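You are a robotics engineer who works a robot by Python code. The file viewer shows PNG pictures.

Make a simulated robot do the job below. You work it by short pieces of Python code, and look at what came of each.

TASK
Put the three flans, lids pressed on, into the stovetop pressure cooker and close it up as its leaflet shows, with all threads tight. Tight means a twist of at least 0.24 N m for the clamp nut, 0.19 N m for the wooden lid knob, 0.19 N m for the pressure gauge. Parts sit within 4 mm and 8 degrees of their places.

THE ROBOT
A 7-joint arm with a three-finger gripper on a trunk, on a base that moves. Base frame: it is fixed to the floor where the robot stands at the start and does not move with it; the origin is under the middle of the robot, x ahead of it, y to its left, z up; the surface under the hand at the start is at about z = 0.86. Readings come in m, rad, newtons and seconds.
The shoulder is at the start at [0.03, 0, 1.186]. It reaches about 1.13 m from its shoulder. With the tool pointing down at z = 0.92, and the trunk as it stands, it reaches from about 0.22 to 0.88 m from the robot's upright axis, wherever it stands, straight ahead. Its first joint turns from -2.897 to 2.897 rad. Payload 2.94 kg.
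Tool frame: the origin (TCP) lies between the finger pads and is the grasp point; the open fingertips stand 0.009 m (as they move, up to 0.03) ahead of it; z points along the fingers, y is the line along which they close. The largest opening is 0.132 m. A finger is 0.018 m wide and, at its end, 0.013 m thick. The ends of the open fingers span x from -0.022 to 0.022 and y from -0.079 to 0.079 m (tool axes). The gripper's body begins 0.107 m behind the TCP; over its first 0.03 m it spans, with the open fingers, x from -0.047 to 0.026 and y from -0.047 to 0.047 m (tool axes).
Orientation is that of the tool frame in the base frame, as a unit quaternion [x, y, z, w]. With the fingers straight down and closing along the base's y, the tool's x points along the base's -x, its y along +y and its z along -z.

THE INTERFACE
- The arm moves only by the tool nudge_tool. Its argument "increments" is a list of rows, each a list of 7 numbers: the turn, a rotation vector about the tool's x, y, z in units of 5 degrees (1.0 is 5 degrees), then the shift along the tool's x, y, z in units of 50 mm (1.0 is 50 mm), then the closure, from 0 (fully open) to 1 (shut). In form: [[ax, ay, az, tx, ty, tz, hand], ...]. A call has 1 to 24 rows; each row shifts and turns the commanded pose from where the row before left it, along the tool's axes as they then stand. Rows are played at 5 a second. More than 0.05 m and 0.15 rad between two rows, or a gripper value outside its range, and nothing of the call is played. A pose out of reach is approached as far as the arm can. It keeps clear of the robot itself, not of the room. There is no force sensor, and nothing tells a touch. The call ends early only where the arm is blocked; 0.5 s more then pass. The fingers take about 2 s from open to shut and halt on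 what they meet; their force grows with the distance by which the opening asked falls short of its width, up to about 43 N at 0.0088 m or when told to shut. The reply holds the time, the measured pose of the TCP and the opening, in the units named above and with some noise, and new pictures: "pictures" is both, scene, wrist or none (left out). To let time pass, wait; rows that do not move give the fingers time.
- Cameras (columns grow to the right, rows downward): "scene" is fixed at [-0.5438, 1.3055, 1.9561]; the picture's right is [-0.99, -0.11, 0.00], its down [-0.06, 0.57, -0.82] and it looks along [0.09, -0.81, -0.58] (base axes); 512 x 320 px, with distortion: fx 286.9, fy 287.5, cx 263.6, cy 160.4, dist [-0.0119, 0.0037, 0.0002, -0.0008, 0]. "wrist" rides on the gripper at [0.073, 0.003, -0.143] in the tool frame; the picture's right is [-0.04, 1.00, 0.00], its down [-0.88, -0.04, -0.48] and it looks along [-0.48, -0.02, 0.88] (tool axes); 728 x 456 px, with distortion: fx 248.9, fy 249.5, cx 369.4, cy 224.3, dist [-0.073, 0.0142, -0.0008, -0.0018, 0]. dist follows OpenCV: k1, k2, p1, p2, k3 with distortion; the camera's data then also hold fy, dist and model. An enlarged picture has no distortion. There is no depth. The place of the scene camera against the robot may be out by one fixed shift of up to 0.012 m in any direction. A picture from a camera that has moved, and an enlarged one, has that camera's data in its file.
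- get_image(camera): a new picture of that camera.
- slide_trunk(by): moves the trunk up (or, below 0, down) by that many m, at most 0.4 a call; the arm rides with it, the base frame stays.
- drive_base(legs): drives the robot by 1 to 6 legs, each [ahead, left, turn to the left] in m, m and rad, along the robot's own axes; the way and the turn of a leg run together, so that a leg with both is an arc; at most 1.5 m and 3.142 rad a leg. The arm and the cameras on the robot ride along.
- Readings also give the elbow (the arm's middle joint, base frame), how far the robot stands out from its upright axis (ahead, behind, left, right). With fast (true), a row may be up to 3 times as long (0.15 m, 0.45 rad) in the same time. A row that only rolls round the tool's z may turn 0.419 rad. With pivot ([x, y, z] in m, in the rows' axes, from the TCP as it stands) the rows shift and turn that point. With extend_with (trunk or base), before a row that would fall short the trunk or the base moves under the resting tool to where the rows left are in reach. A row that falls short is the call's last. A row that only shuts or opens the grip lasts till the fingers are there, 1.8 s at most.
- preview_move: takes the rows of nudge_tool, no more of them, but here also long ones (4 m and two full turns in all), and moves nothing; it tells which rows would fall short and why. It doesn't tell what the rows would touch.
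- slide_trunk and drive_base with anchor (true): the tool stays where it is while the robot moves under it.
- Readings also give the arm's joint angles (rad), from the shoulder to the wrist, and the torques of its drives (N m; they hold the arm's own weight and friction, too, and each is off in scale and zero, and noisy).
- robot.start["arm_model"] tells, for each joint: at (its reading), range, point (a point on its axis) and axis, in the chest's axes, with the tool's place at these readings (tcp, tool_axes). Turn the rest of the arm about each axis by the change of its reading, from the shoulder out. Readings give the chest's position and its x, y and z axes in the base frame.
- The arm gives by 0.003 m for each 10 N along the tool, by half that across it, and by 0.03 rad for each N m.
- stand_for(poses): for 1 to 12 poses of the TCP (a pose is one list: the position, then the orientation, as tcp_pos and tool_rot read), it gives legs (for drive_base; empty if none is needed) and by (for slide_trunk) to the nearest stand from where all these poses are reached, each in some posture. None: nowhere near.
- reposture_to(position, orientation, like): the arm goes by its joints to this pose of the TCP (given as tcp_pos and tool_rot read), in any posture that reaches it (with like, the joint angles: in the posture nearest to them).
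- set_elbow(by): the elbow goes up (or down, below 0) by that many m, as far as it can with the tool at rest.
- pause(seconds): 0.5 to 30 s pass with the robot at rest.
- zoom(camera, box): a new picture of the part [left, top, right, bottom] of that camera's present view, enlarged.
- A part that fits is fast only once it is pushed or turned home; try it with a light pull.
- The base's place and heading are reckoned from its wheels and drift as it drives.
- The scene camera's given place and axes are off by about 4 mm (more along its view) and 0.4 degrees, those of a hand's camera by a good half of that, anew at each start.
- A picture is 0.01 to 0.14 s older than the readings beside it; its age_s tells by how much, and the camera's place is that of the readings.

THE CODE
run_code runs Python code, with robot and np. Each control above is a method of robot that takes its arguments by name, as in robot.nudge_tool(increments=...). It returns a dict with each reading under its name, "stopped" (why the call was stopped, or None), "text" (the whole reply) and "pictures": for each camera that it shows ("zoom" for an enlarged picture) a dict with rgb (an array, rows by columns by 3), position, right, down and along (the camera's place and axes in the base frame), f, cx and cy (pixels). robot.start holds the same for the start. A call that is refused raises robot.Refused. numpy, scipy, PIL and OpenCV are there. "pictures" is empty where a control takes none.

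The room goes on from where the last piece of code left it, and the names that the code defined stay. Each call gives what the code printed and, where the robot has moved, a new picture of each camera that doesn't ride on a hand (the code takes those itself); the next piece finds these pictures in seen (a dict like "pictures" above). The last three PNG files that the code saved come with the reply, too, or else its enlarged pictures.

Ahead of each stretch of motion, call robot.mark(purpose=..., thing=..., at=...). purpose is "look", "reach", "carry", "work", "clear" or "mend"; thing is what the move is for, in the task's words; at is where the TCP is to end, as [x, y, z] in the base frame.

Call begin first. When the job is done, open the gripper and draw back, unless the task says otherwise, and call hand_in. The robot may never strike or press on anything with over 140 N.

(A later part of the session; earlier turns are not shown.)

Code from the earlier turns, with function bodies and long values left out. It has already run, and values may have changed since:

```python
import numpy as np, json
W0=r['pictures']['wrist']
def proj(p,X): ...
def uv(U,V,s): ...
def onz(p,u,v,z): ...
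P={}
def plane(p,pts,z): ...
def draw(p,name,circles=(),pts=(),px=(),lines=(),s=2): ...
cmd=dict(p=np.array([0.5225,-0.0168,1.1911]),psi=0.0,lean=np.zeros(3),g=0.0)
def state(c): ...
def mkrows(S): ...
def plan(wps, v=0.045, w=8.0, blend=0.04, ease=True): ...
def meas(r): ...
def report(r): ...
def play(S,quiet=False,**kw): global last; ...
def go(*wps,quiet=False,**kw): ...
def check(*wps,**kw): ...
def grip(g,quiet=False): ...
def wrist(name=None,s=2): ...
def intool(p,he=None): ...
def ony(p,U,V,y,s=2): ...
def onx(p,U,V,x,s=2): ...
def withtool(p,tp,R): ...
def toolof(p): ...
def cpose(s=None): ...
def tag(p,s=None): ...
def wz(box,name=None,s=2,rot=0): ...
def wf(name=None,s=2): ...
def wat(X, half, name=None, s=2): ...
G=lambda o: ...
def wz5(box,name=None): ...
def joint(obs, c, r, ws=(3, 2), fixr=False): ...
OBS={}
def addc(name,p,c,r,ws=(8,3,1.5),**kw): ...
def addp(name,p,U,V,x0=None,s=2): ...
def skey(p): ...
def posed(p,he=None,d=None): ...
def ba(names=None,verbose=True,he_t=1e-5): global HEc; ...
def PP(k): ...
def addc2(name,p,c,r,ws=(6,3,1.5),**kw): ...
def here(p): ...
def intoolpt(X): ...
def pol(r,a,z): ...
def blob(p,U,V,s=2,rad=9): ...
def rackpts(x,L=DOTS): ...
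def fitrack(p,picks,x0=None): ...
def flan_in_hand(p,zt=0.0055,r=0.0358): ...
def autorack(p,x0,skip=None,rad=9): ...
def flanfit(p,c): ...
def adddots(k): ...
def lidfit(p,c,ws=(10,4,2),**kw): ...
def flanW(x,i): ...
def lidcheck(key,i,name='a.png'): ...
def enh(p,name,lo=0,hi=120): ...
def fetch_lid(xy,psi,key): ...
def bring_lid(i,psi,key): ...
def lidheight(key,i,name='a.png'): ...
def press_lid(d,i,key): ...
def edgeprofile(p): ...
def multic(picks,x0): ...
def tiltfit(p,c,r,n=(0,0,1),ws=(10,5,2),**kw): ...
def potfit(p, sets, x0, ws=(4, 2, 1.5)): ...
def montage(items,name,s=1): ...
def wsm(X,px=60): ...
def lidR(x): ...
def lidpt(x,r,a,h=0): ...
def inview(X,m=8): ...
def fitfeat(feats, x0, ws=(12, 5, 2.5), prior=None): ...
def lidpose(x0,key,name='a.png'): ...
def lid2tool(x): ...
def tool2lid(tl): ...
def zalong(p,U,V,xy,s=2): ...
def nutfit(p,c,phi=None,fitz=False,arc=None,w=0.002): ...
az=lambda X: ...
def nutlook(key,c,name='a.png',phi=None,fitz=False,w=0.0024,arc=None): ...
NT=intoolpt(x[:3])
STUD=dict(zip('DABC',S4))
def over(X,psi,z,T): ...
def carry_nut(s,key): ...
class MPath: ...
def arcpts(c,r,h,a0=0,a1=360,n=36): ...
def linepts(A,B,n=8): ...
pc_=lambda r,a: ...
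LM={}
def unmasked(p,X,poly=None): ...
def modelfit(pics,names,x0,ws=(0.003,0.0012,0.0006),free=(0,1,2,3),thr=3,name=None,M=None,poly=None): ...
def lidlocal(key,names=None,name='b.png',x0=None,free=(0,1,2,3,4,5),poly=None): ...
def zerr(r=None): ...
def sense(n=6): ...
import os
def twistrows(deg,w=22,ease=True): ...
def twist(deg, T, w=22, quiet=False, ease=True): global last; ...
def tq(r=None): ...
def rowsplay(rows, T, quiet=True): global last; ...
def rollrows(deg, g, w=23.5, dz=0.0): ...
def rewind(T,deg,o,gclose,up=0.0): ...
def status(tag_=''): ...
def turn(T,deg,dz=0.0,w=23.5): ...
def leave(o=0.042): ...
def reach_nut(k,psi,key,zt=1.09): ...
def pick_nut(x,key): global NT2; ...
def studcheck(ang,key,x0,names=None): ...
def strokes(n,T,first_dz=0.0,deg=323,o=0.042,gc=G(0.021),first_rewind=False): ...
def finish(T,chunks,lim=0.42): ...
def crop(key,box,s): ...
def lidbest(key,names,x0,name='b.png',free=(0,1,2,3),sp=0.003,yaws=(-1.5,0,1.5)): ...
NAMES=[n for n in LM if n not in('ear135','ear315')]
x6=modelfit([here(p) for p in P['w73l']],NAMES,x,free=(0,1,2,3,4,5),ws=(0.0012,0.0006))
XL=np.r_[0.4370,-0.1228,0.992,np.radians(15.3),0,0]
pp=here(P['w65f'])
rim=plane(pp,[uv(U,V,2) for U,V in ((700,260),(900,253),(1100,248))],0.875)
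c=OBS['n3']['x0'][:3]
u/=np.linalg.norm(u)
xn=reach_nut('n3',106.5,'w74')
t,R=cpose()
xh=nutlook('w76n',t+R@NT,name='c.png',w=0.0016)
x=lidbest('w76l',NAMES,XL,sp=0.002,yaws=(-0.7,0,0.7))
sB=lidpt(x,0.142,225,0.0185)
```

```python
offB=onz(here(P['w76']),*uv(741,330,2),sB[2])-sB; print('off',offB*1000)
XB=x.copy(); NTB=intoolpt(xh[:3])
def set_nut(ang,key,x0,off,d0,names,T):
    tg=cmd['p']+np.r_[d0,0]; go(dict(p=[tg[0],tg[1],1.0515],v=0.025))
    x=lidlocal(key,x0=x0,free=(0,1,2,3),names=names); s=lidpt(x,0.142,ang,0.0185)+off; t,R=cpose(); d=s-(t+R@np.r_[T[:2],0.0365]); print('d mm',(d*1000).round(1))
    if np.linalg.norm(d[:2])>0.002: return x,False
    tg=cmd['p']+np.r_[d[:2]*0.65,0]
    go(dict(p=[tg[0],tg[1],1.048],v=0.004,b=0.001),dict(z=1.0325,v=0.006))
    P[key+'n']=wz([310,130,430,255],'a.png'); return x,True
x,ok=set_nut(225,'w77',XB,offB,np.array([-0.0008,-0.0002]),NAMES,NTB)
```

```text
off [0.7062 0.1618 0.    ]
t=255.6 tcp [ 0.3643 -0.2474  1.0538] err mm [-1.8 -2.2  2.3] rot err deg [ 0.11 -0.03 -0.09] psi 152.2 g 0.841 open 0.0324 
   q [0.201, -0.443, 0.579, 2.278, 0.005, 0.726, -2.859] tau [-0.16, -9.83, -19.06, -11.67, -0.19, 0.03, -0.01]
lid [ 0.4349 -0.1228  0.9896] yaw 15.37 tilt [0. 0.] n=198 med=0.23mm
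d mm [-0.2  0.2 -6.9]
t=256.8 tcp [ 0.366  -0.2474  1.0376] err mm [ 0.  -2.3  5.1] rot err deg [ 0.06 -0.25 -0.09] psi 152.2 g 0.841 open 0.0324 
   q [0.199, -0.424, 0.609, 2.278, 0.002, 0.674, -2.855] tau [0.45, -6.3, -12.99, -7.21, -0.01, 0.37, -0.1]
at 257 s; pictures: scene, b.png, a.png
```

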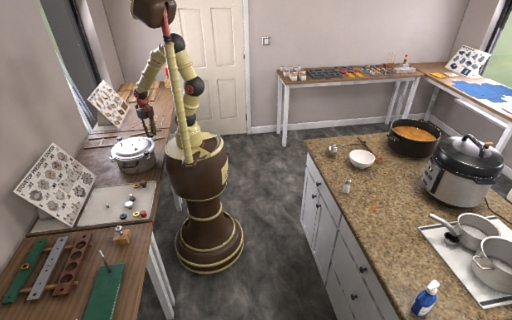

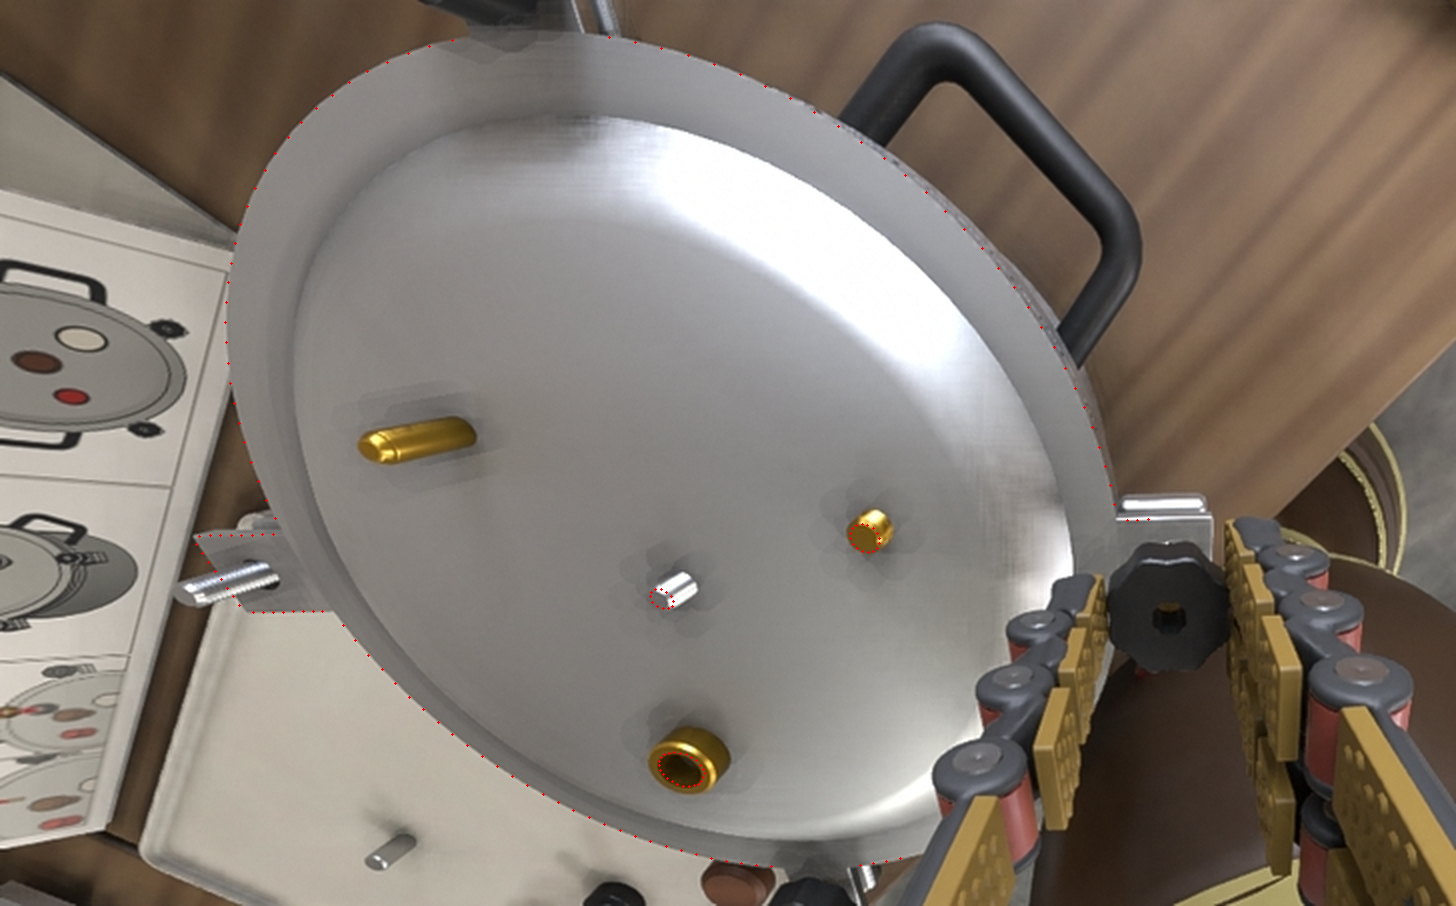

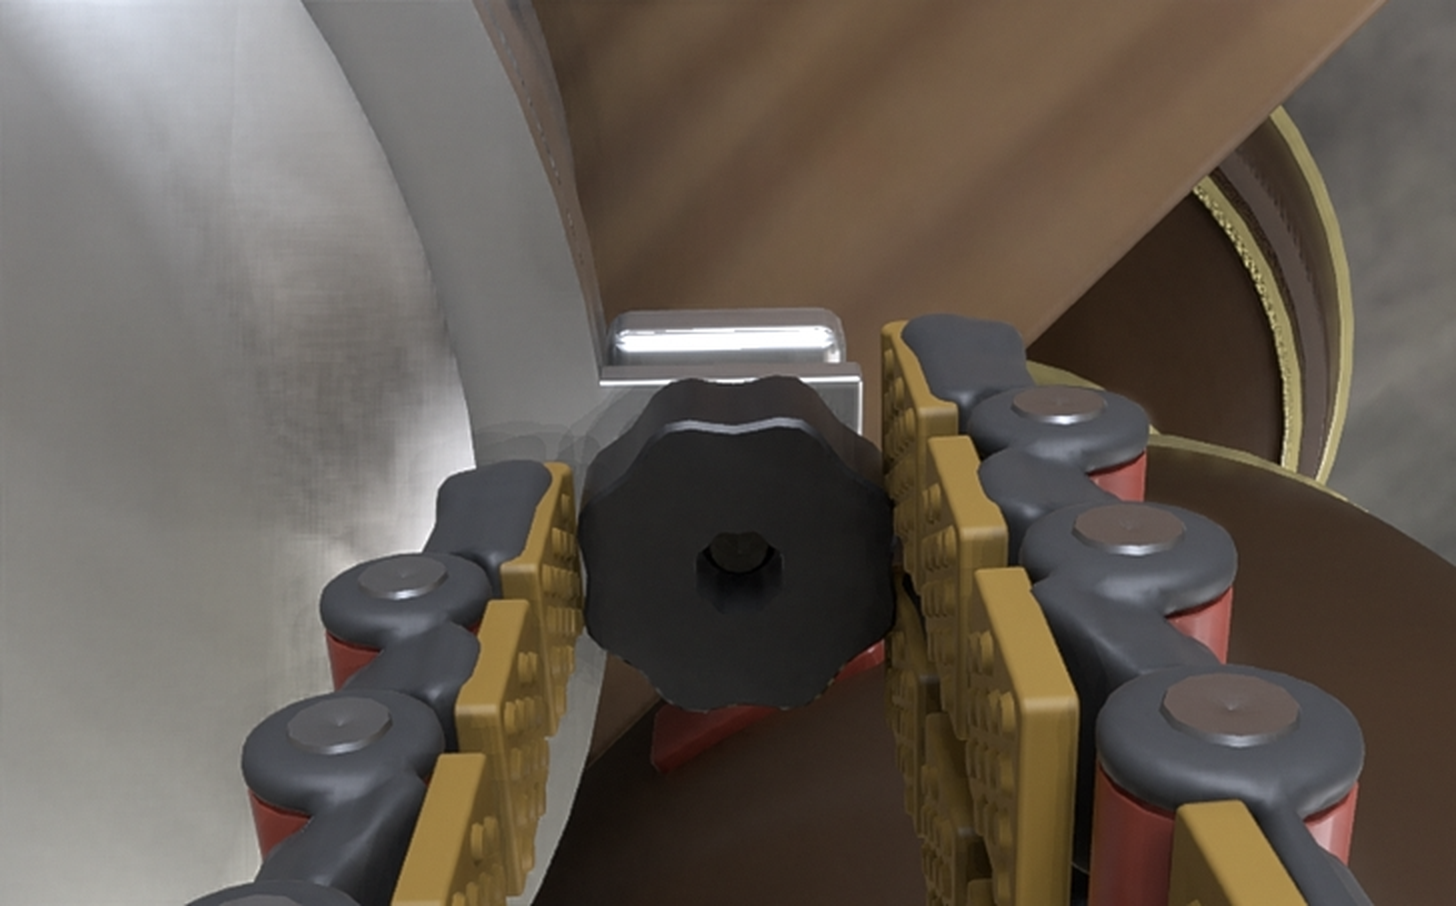

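```python
def phase(key):
    t,R=cpose(); P[key]=wsm(t+R@NT,45); p=here(P[key]); x=nutfit(p,t+R@np.r_[NT[:2],0.0185],w=0.003)
    return (np.degrees(x[3])-cmd['psi'])%45, intoolpt(x[:3])[:2]*1000
def finish2(T,chunks,key,lim=0.42):
    print('  phase',phase(key+'_s'))
    for i,d in enumerate(chunks):
        t7,e=turn(T,d); est=0.5*((t7+0.06)+np.radians(e-0.12)/0.03); print('   est %.2f Nm'%est,'phase',phase(key+'_%d'%i))
        if est>lim: return True
    return False
robot.mark(purpose='work',thing='clamp nut',at=[float(cmd['p'][0]),float(cmd['p'][1]),1.0315])
if not strokes(4,NT,first_dz=0.001,deg=326.25):
    rewind(NT,326.25,0.042,G(0.021)); P['w78']=wz([345,190,395,230],'b.png')
    print(finish2(NT,(105,70,50,30,16,16,16,12,12),'w79'))
P['w80']=wz([345,190,395,230],'a.png')
```

```text
turn 326 t=260.4 psi -174.0 tau7 -0.15 lag 0.35 zerr 4.9 z 1.0315 j7 2.83 open 0.0322
turn 326 t=269.1 psi -174.0 tau7 -0.07 lag -0.11 zerr 0.3 z 1.0315 j7 2.85 open 0.0322
turn 326 t=278.1 psi -174.0 tau7 0.03 lag 0.00 zerr 0.8 z 1.0315 j7 2.85 open 0.0311
turn 326 t=287.3 psi -174.0 tau7 -0.12 lag 0.00 zerr 0.7 z 1.0315 j7 2.84 open 0.0330
  phase (np.float64(22.201451735772878), array([-0.2892,  0.9632]))
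turn 105 t=294.6 psi 47.2 tau7 -0.10 lag 0.44 zerr 1.5 z 1.0315 j7 -1.03 open 0.0319
   est 0.07 Nm phase (np.float64(21.762281301295342), array([-0.2324,  1.0407]))
turn 70 t=295.9 psi -22.8 tau7 0.09 lag 0.53 zerr 1.5 z 1.0315 j7 0.19 open 0.0319
   est 0.19 Nm phase (np.float64(22.128195073333917), array([-0.1725,  1.0423]))
turn 50 t=297.0 psi -72.8 tau7 0.23 lag 0.86 zerr 2.1 z 1.0315 j7 1.06 open 0.0319
   est 0.36 Nm phase (np.float64(22.09336266333085), array([-0.2356,  1.0768]))
turn 30 t=297.8 psi -102.8 tau7 0.30 lag 1.02 zerr 2.1 z 1.0315 j7 1.57 open 0.0319
   est 0.44 Nm phase (np.float64(22.786502633501172), array([-0.1358,  1.0669]))
True
at 298 s; pictures: scene, b.png, a.png
```

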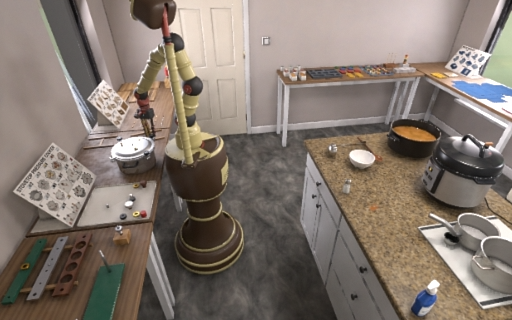

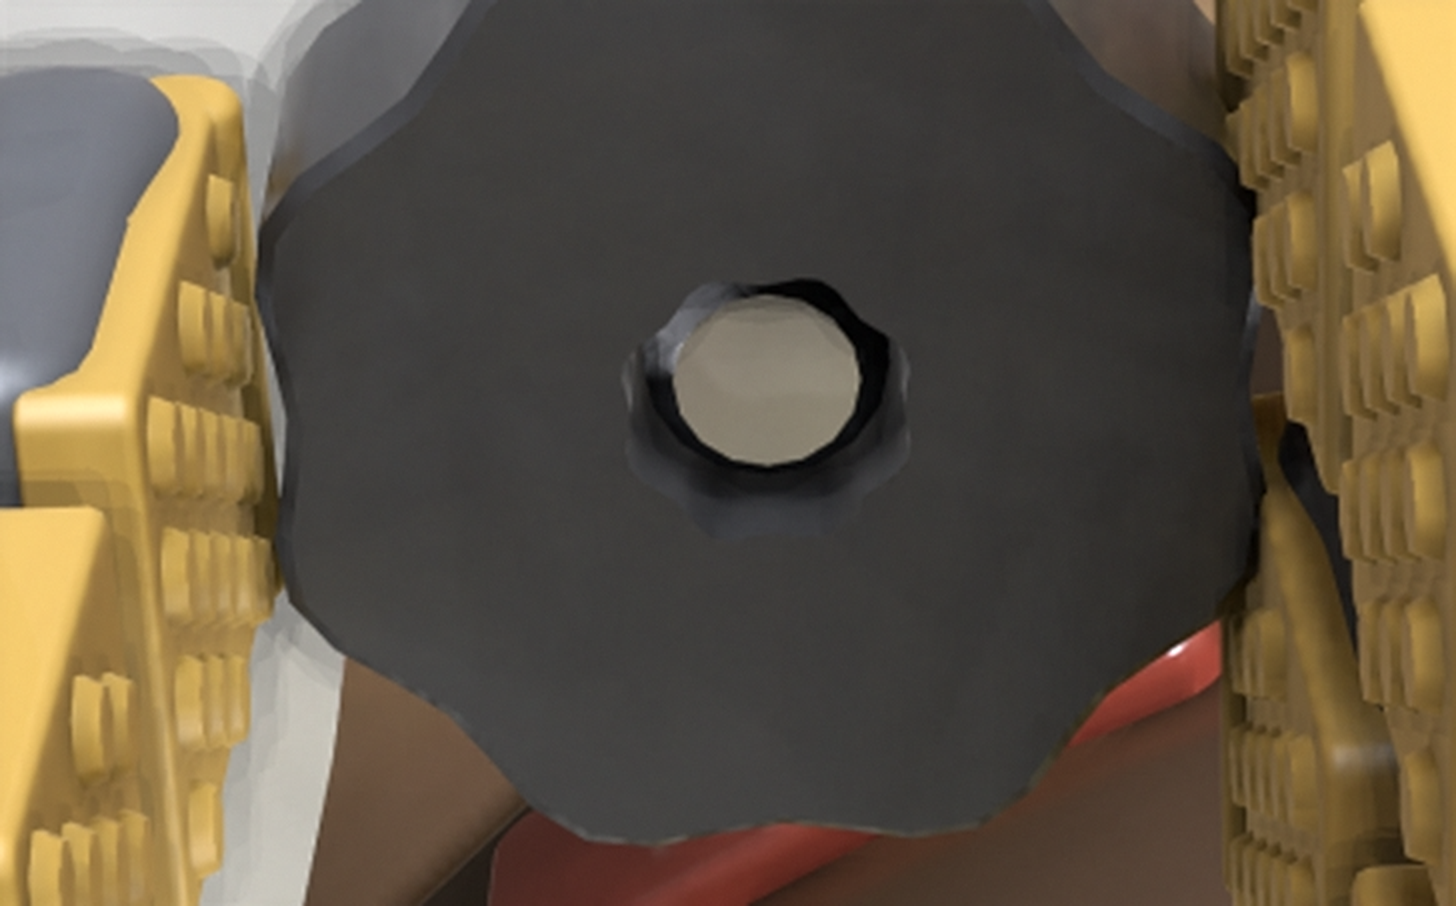

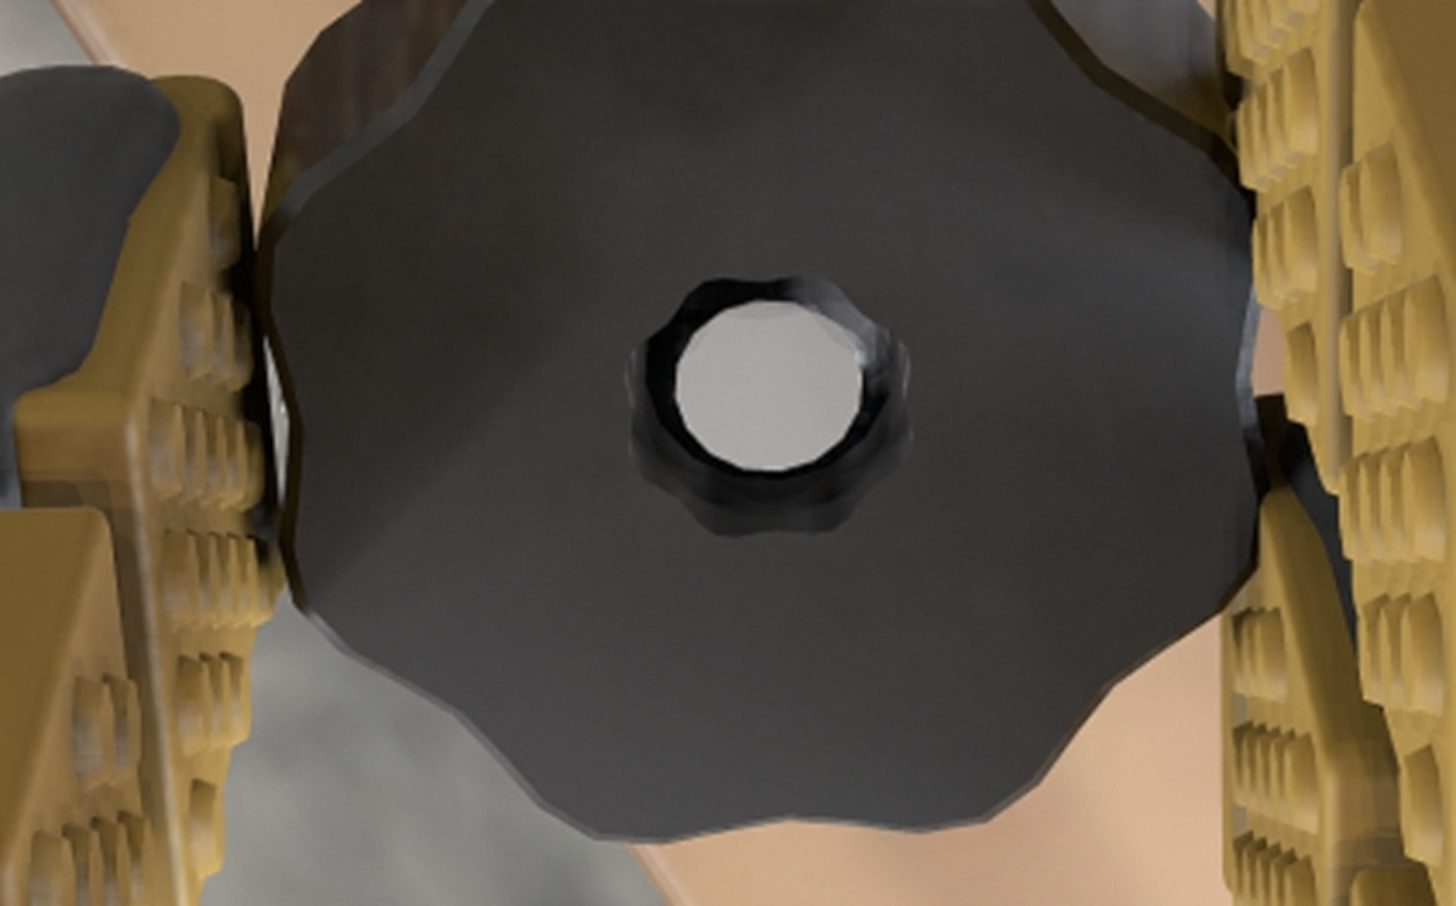

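```python
XB2=np.r_[0.4355,-0.1228,0.991,np.radians(15.0),0,0]
p=here(P['w73A']); a=lidpt(XL,0.142,135,0.02); print('px/mm',2*(proj(p,a-np.r_[0,0,0.001])-proj(p,a)))
P['w81f']=wf('w.png')
for s,ang,nm in (('A',135,'a.png'),('C',315,'b.png')):
    a=lidpt(XB2,0.142,ang,0.012); print(s,proj(posed(tag(W0)),a))
    try:
        P['w81'+s]=wsm(a,32); draw(P['w81'+s],nm); p=here(P['w81'+s]); print('px/mm',2*(proj(p,a-np.r_[0,0,0.001])-proj(p,a)))
    except Exception as e: print(e)
```

```text
px/mm [[ 21.3288 -17.5727]]
A [[ 140.7182 -153.8539]]
px/mm [[39.586  43.6437]]
C [[653.1471  48.5132]]
px/mm [[-38.8736   7.1367]]
at 298 s; pictures: w.png, a.png, b.png
```

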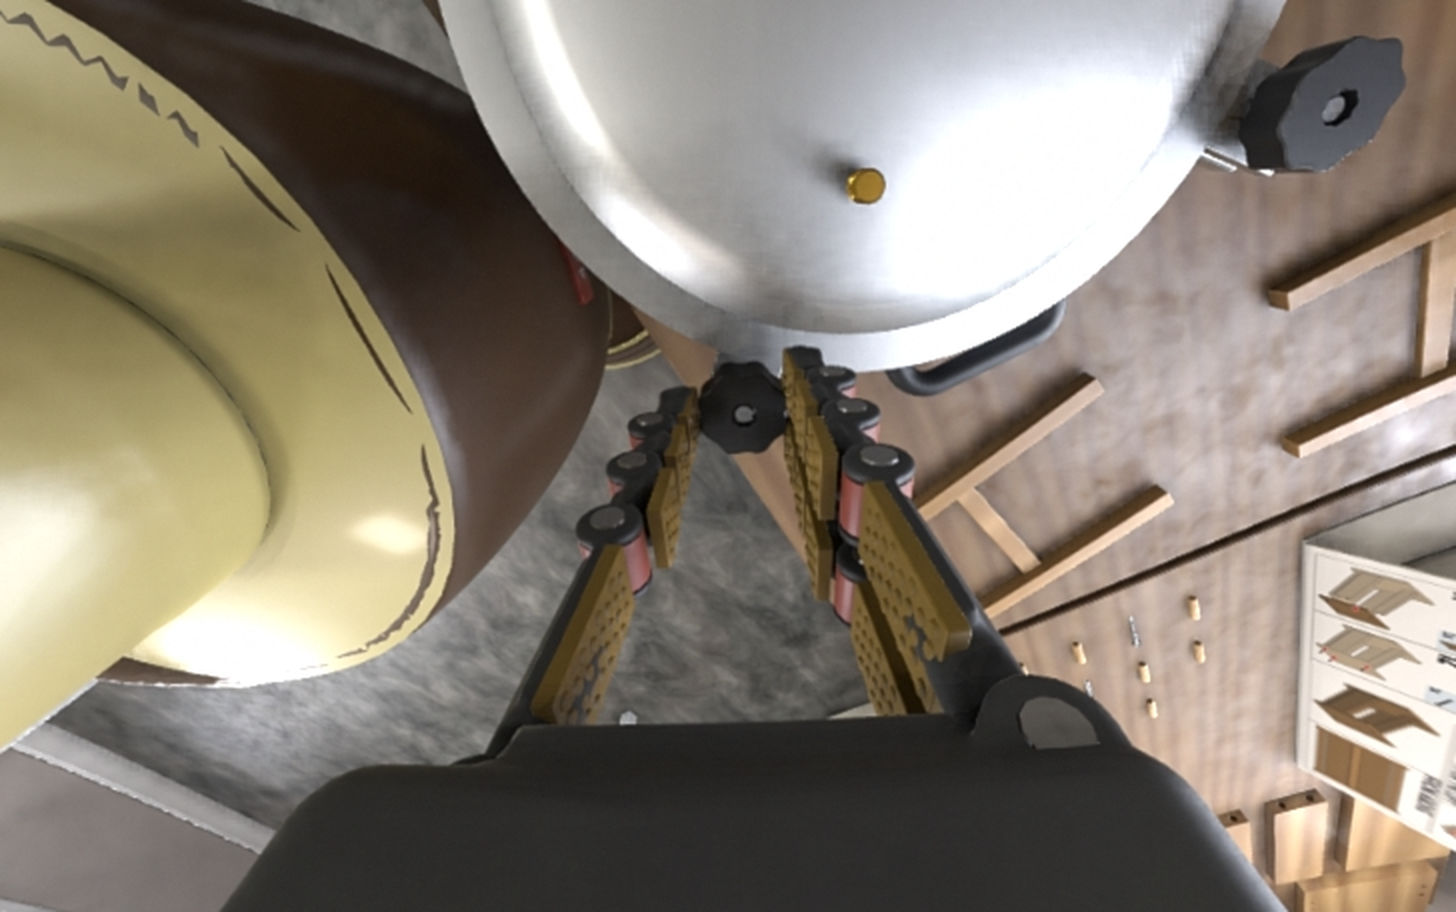

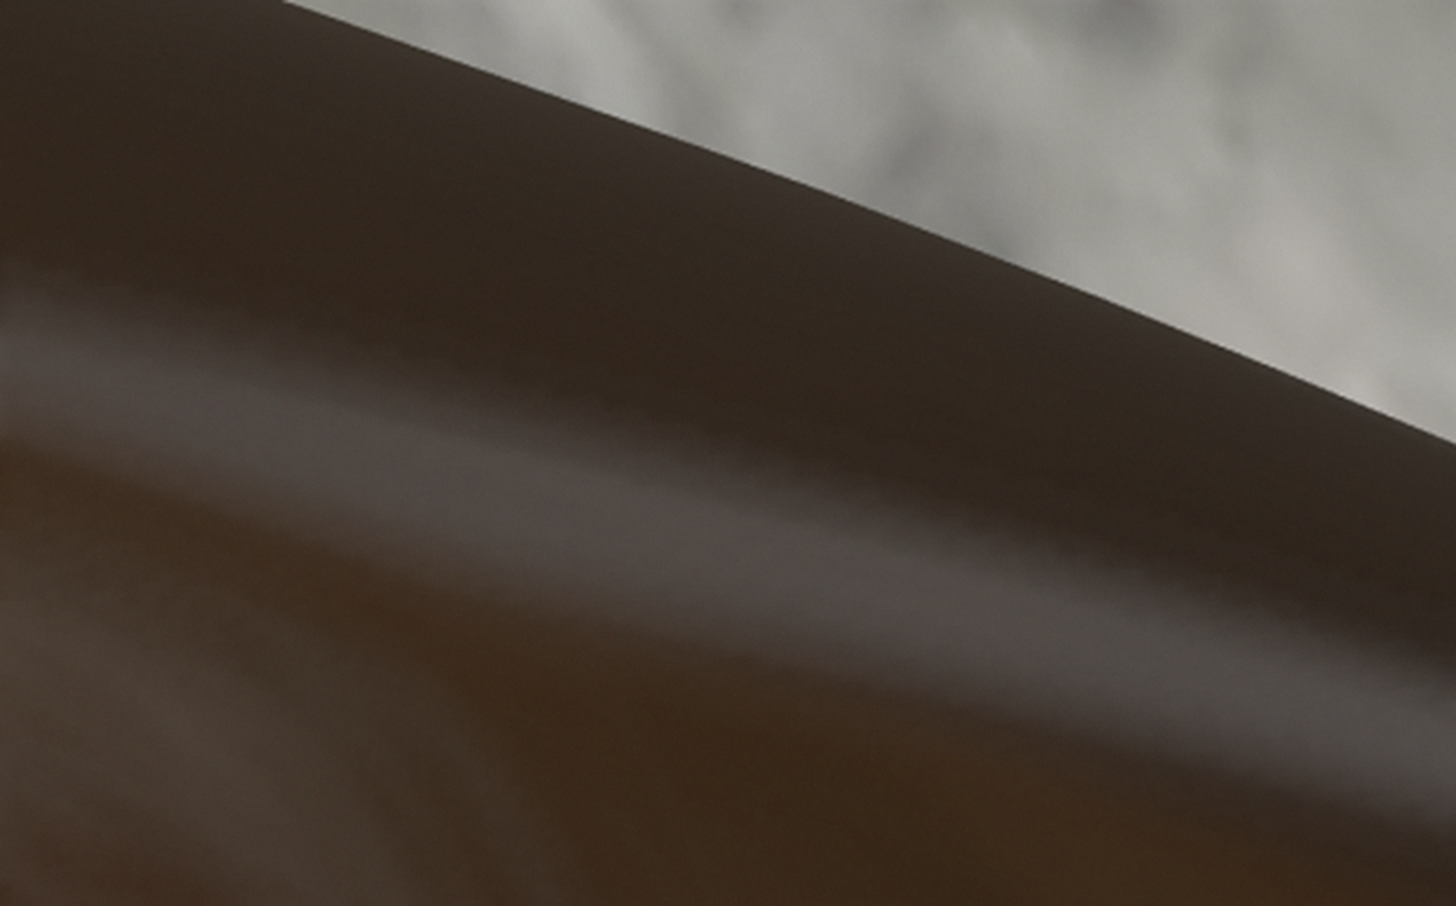

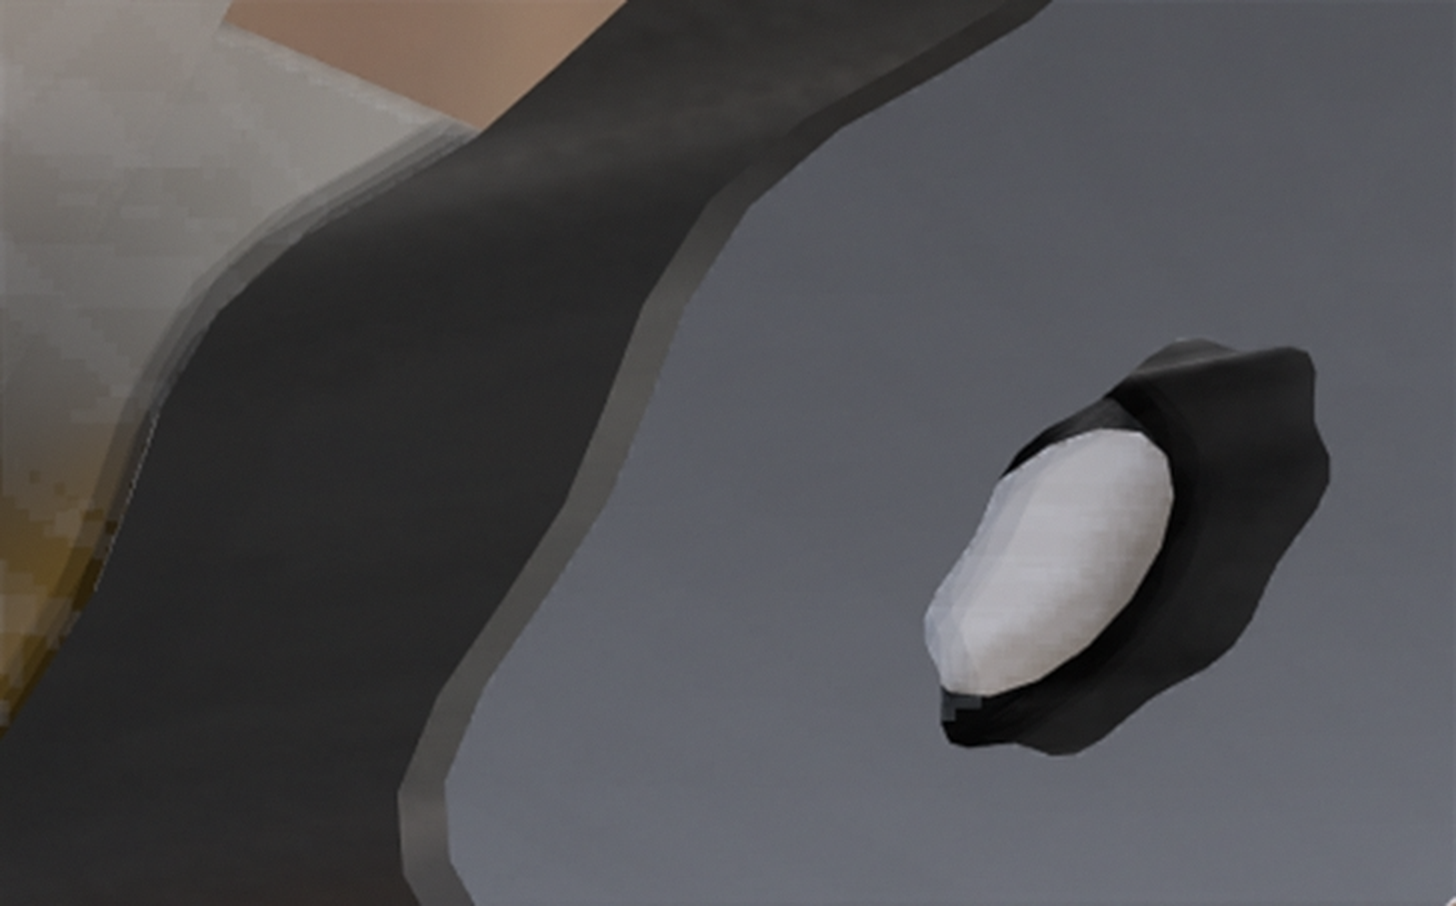

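```python
pp=here(P['w74f']); rim=plane(pp,[uv(U,V,2) for U,V in ((300,523),(500,521),(750,510))],0.875); print(rim)
c=OBS['n4']['x0'][:3]; u=rim[2]-rim[0]; u/=np.linalg.norm(u); print('n4 to rim',np.linalg.norm(np.cross(c-rim[1]-np.r_[0,0,c[2]-0.875],u)),np.degrees(np.arctan2(u[1],u[0])))
dist=np.linalg.norm(np.cross(c-rim[1]-np.r_[0,0,c[2]-0.875],u))
if dist>0.028:
    leave(); xn=reach_nut('n4',101.1,'w82'); P['w82f']=wf('w.png')
```

```text
[[0.438  0.4163 0.875 ]
 [0.3255 0.3858 0.875 ]
 [0.1972 0.3467 0.875 ]]
n4 to rim 0.02659958688264969 -163.87147467134847
at 298 s; pictures: none, as the robot has not moved
```

```python
leave(); xn=reach_nut('n4',106.1,'w82'); P['w82f']=wf('w.png')
P['w82r']=wz([290,150,450,260],'b.png')
A_=here(P['w65f']); 
for z in (0.872,0.875,0.878,0.881):
    r1=plane(A_,[uv(U,V,2) for U,V in ((1122,340),(1082,470),(1040,610))],z); r2=plane(pp,[uv(U,V,2) for U,V in ((300,523),(500,521),(750,510))],z)
    n=np.array([-np.sin(np.radians(16.1)),np.cos(np.radians(16.1)),0]); print(z,((r1-c)@n*1000).round(1),((r2-c)@n*1000).round(1))
```

```text
t=305.6 tcp [0.2834 0.3457 0.9471] err mm [-2.9 -1.4  2.1] rot err deg [-0.09  0.07  0.16] psi 106.1 g 0.667 open 0.0432 
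   q [-1.222, 0.342, 0.508, 1.597, -0.002, 0.691, -0.632] tau [0.08, -32.7, -27.97, -10.92, -0.12, -0.02, -0.06]
nut [0.2877 0.3465 0.8851] phi 33.7 score 3.54 in tool [ 0.0009 -0.0013  0.0599]
0.872 [22.8 23.1 26.8] [26.9 28.8 26.8]
0.875 [20.4 20.7 24.3] [24.8 26.6 24.6]
0.878 [18.  18.2 21.9] [22.6 24.5 22.5]
0.881 [15.5 15.8 19.4] [20.5 22.3 20.4]
at 306 s; pictures: scene, a.png, w.png, b.png
```

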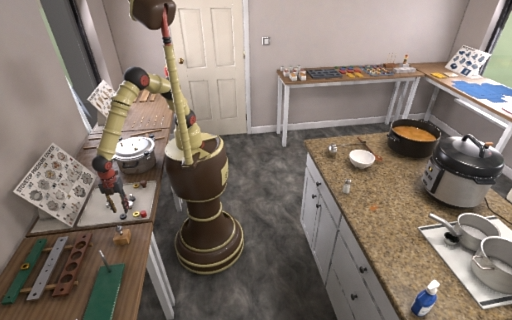

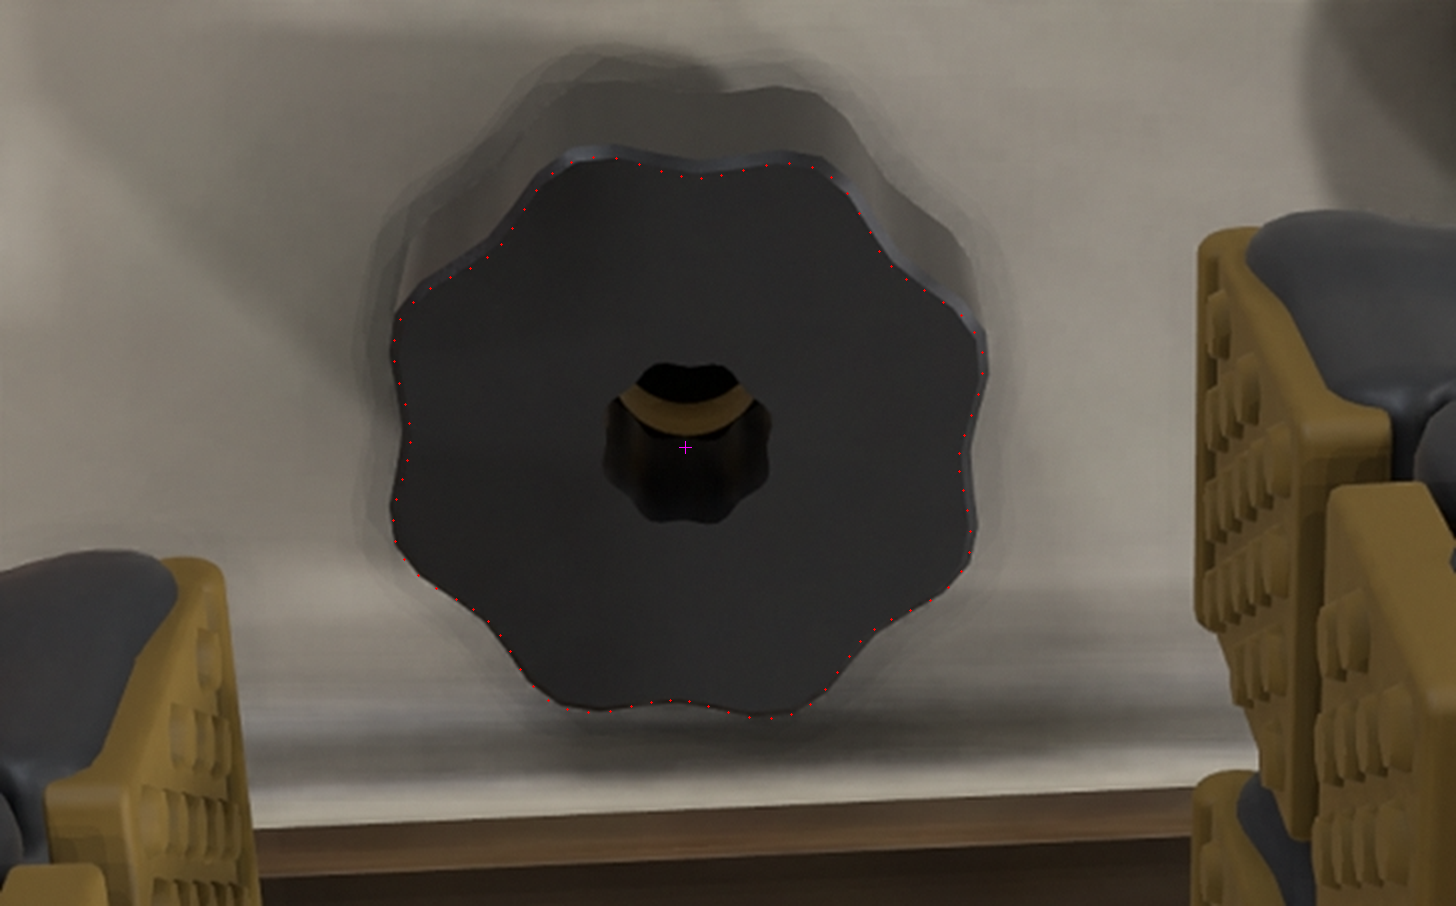

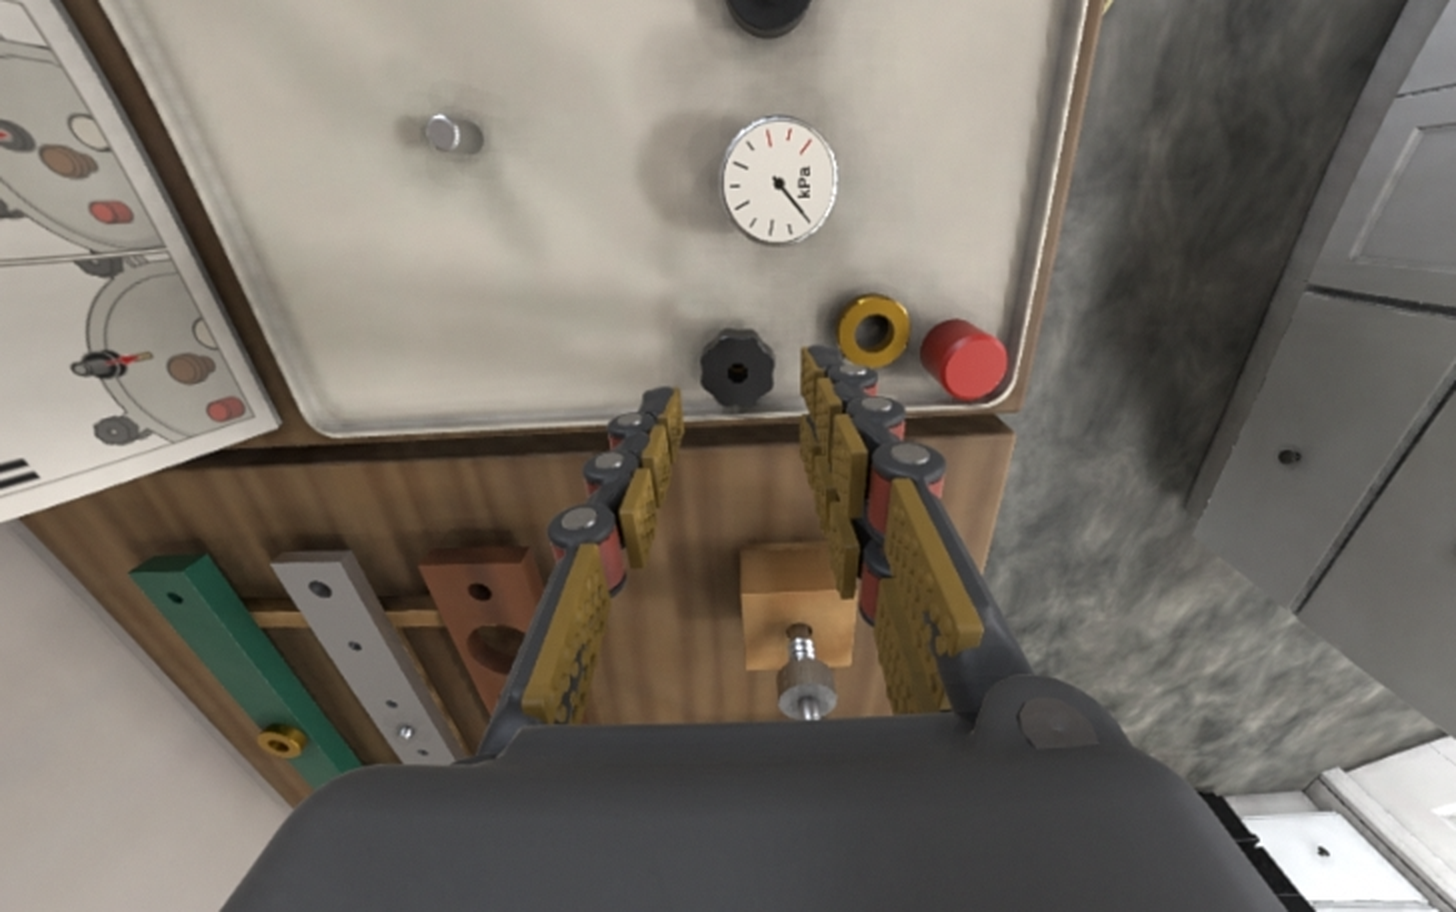

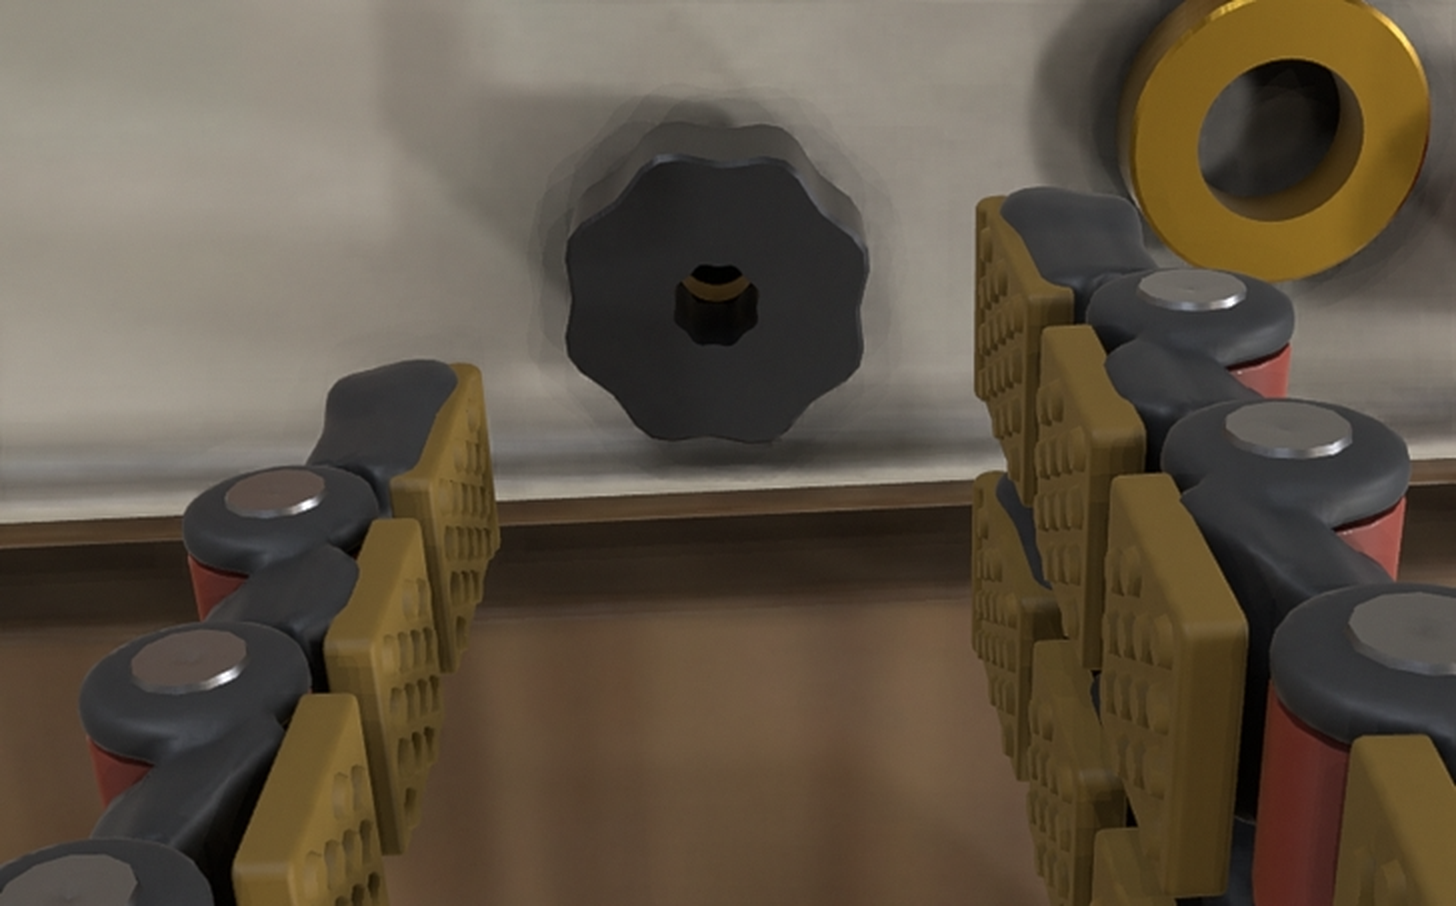

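```python
for z in (0.872,0.875,0.878):
    r3=plane(here(P['w82']),[uv(700,808,2),uv(700,775,2)],z); print(z,((r3-xn[:3])@n*1000).round(1))
P['w82_gauge']=wz([345,50,435,130]); P['w82_pin']=wz([200,48,255,85]); P['w82_cap']=wz([410,140,510,205])
tg=over(xn,cmd['psi'],0.9052,NT)
go(dict(p=[tg[0],tg[1],0.92],v=0.025,b=0.008),dict(p=tg,v=0.015),quiet=True); grip(G(0.021))
carry_nut('D','w83')
t,R=cpose(); xh=nutlook('w83n',t+R@(NT+np.r_[0,0,0.003]),name='c.png',w=0.0016); os.remove('w.png')
NAMES=[n for n in LM if n not in('ear135','ear315','ear225')]
x=lidlocal('w83l',names=NAMES,x0=XL,free=(0,1,2,3)); x=lidbest('w83l',NAMES,XL,sp=0.002,yaws=(-0.7,0,0.7))
sD=lidpt(x,0.142,45,0.0185); print('stud',sD,'d mm',(sD-xh[:3])*1000)
draw(here(P['w83']),'a.png',circles=[(sD,0.003)])
```

```text
0.872 [27.3 25.1]
0.875 [25.9 23.8]
0.878 [24.5 22.4]
t=307.7 tcp [0.2856 0.3454 0.9063] err mm [-3.  -1.7  1.1] rot err deg [-0.18  0.14  0.16] psi 106.1 g 0.841 open 0.0319 
   q [-1.216, 0.4, 0.538, 1.576, -0.002, 0.628, -0.637] tau [0.18, -33.89, -27.74, -10.16, -0.07, -0.01, -0.03]
t=311.0 tcp [0.5068 0.0015 1.1074] err mm [-0.2 -0.1  2.4] rot err deg [-0.13  0.22  0.24] psi 185.4 g 0.841 open 0.0319 
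   q [-0.431, -0.063, 0.442, 1.854, -0.002, 0.911, -2.808] tau [0.38, -21.74, -24.91, -12.91, -0.05, -0.03, -0.11]
nut [0.5076 0.0007 1.085 ] phi 24.1 score 3.78 in tool [0.0006 0.0009 0.02  ]
lid [ 0.4342 -0.1238  0.9921] yaw 14.91 tilt [0. 0.] n=184 med=0.12mm
lid [ 0.4343 -0.1239  0.992 ] yaw 14.56 [0. 0.] n=176 med=0.11mm
stud [ 0.5062 -0.0014  1.0105] d mm [ -1.3858  -2.0927 -74.5494]
at 311 s; pictures: scene, c.png, b.png, a.png
```

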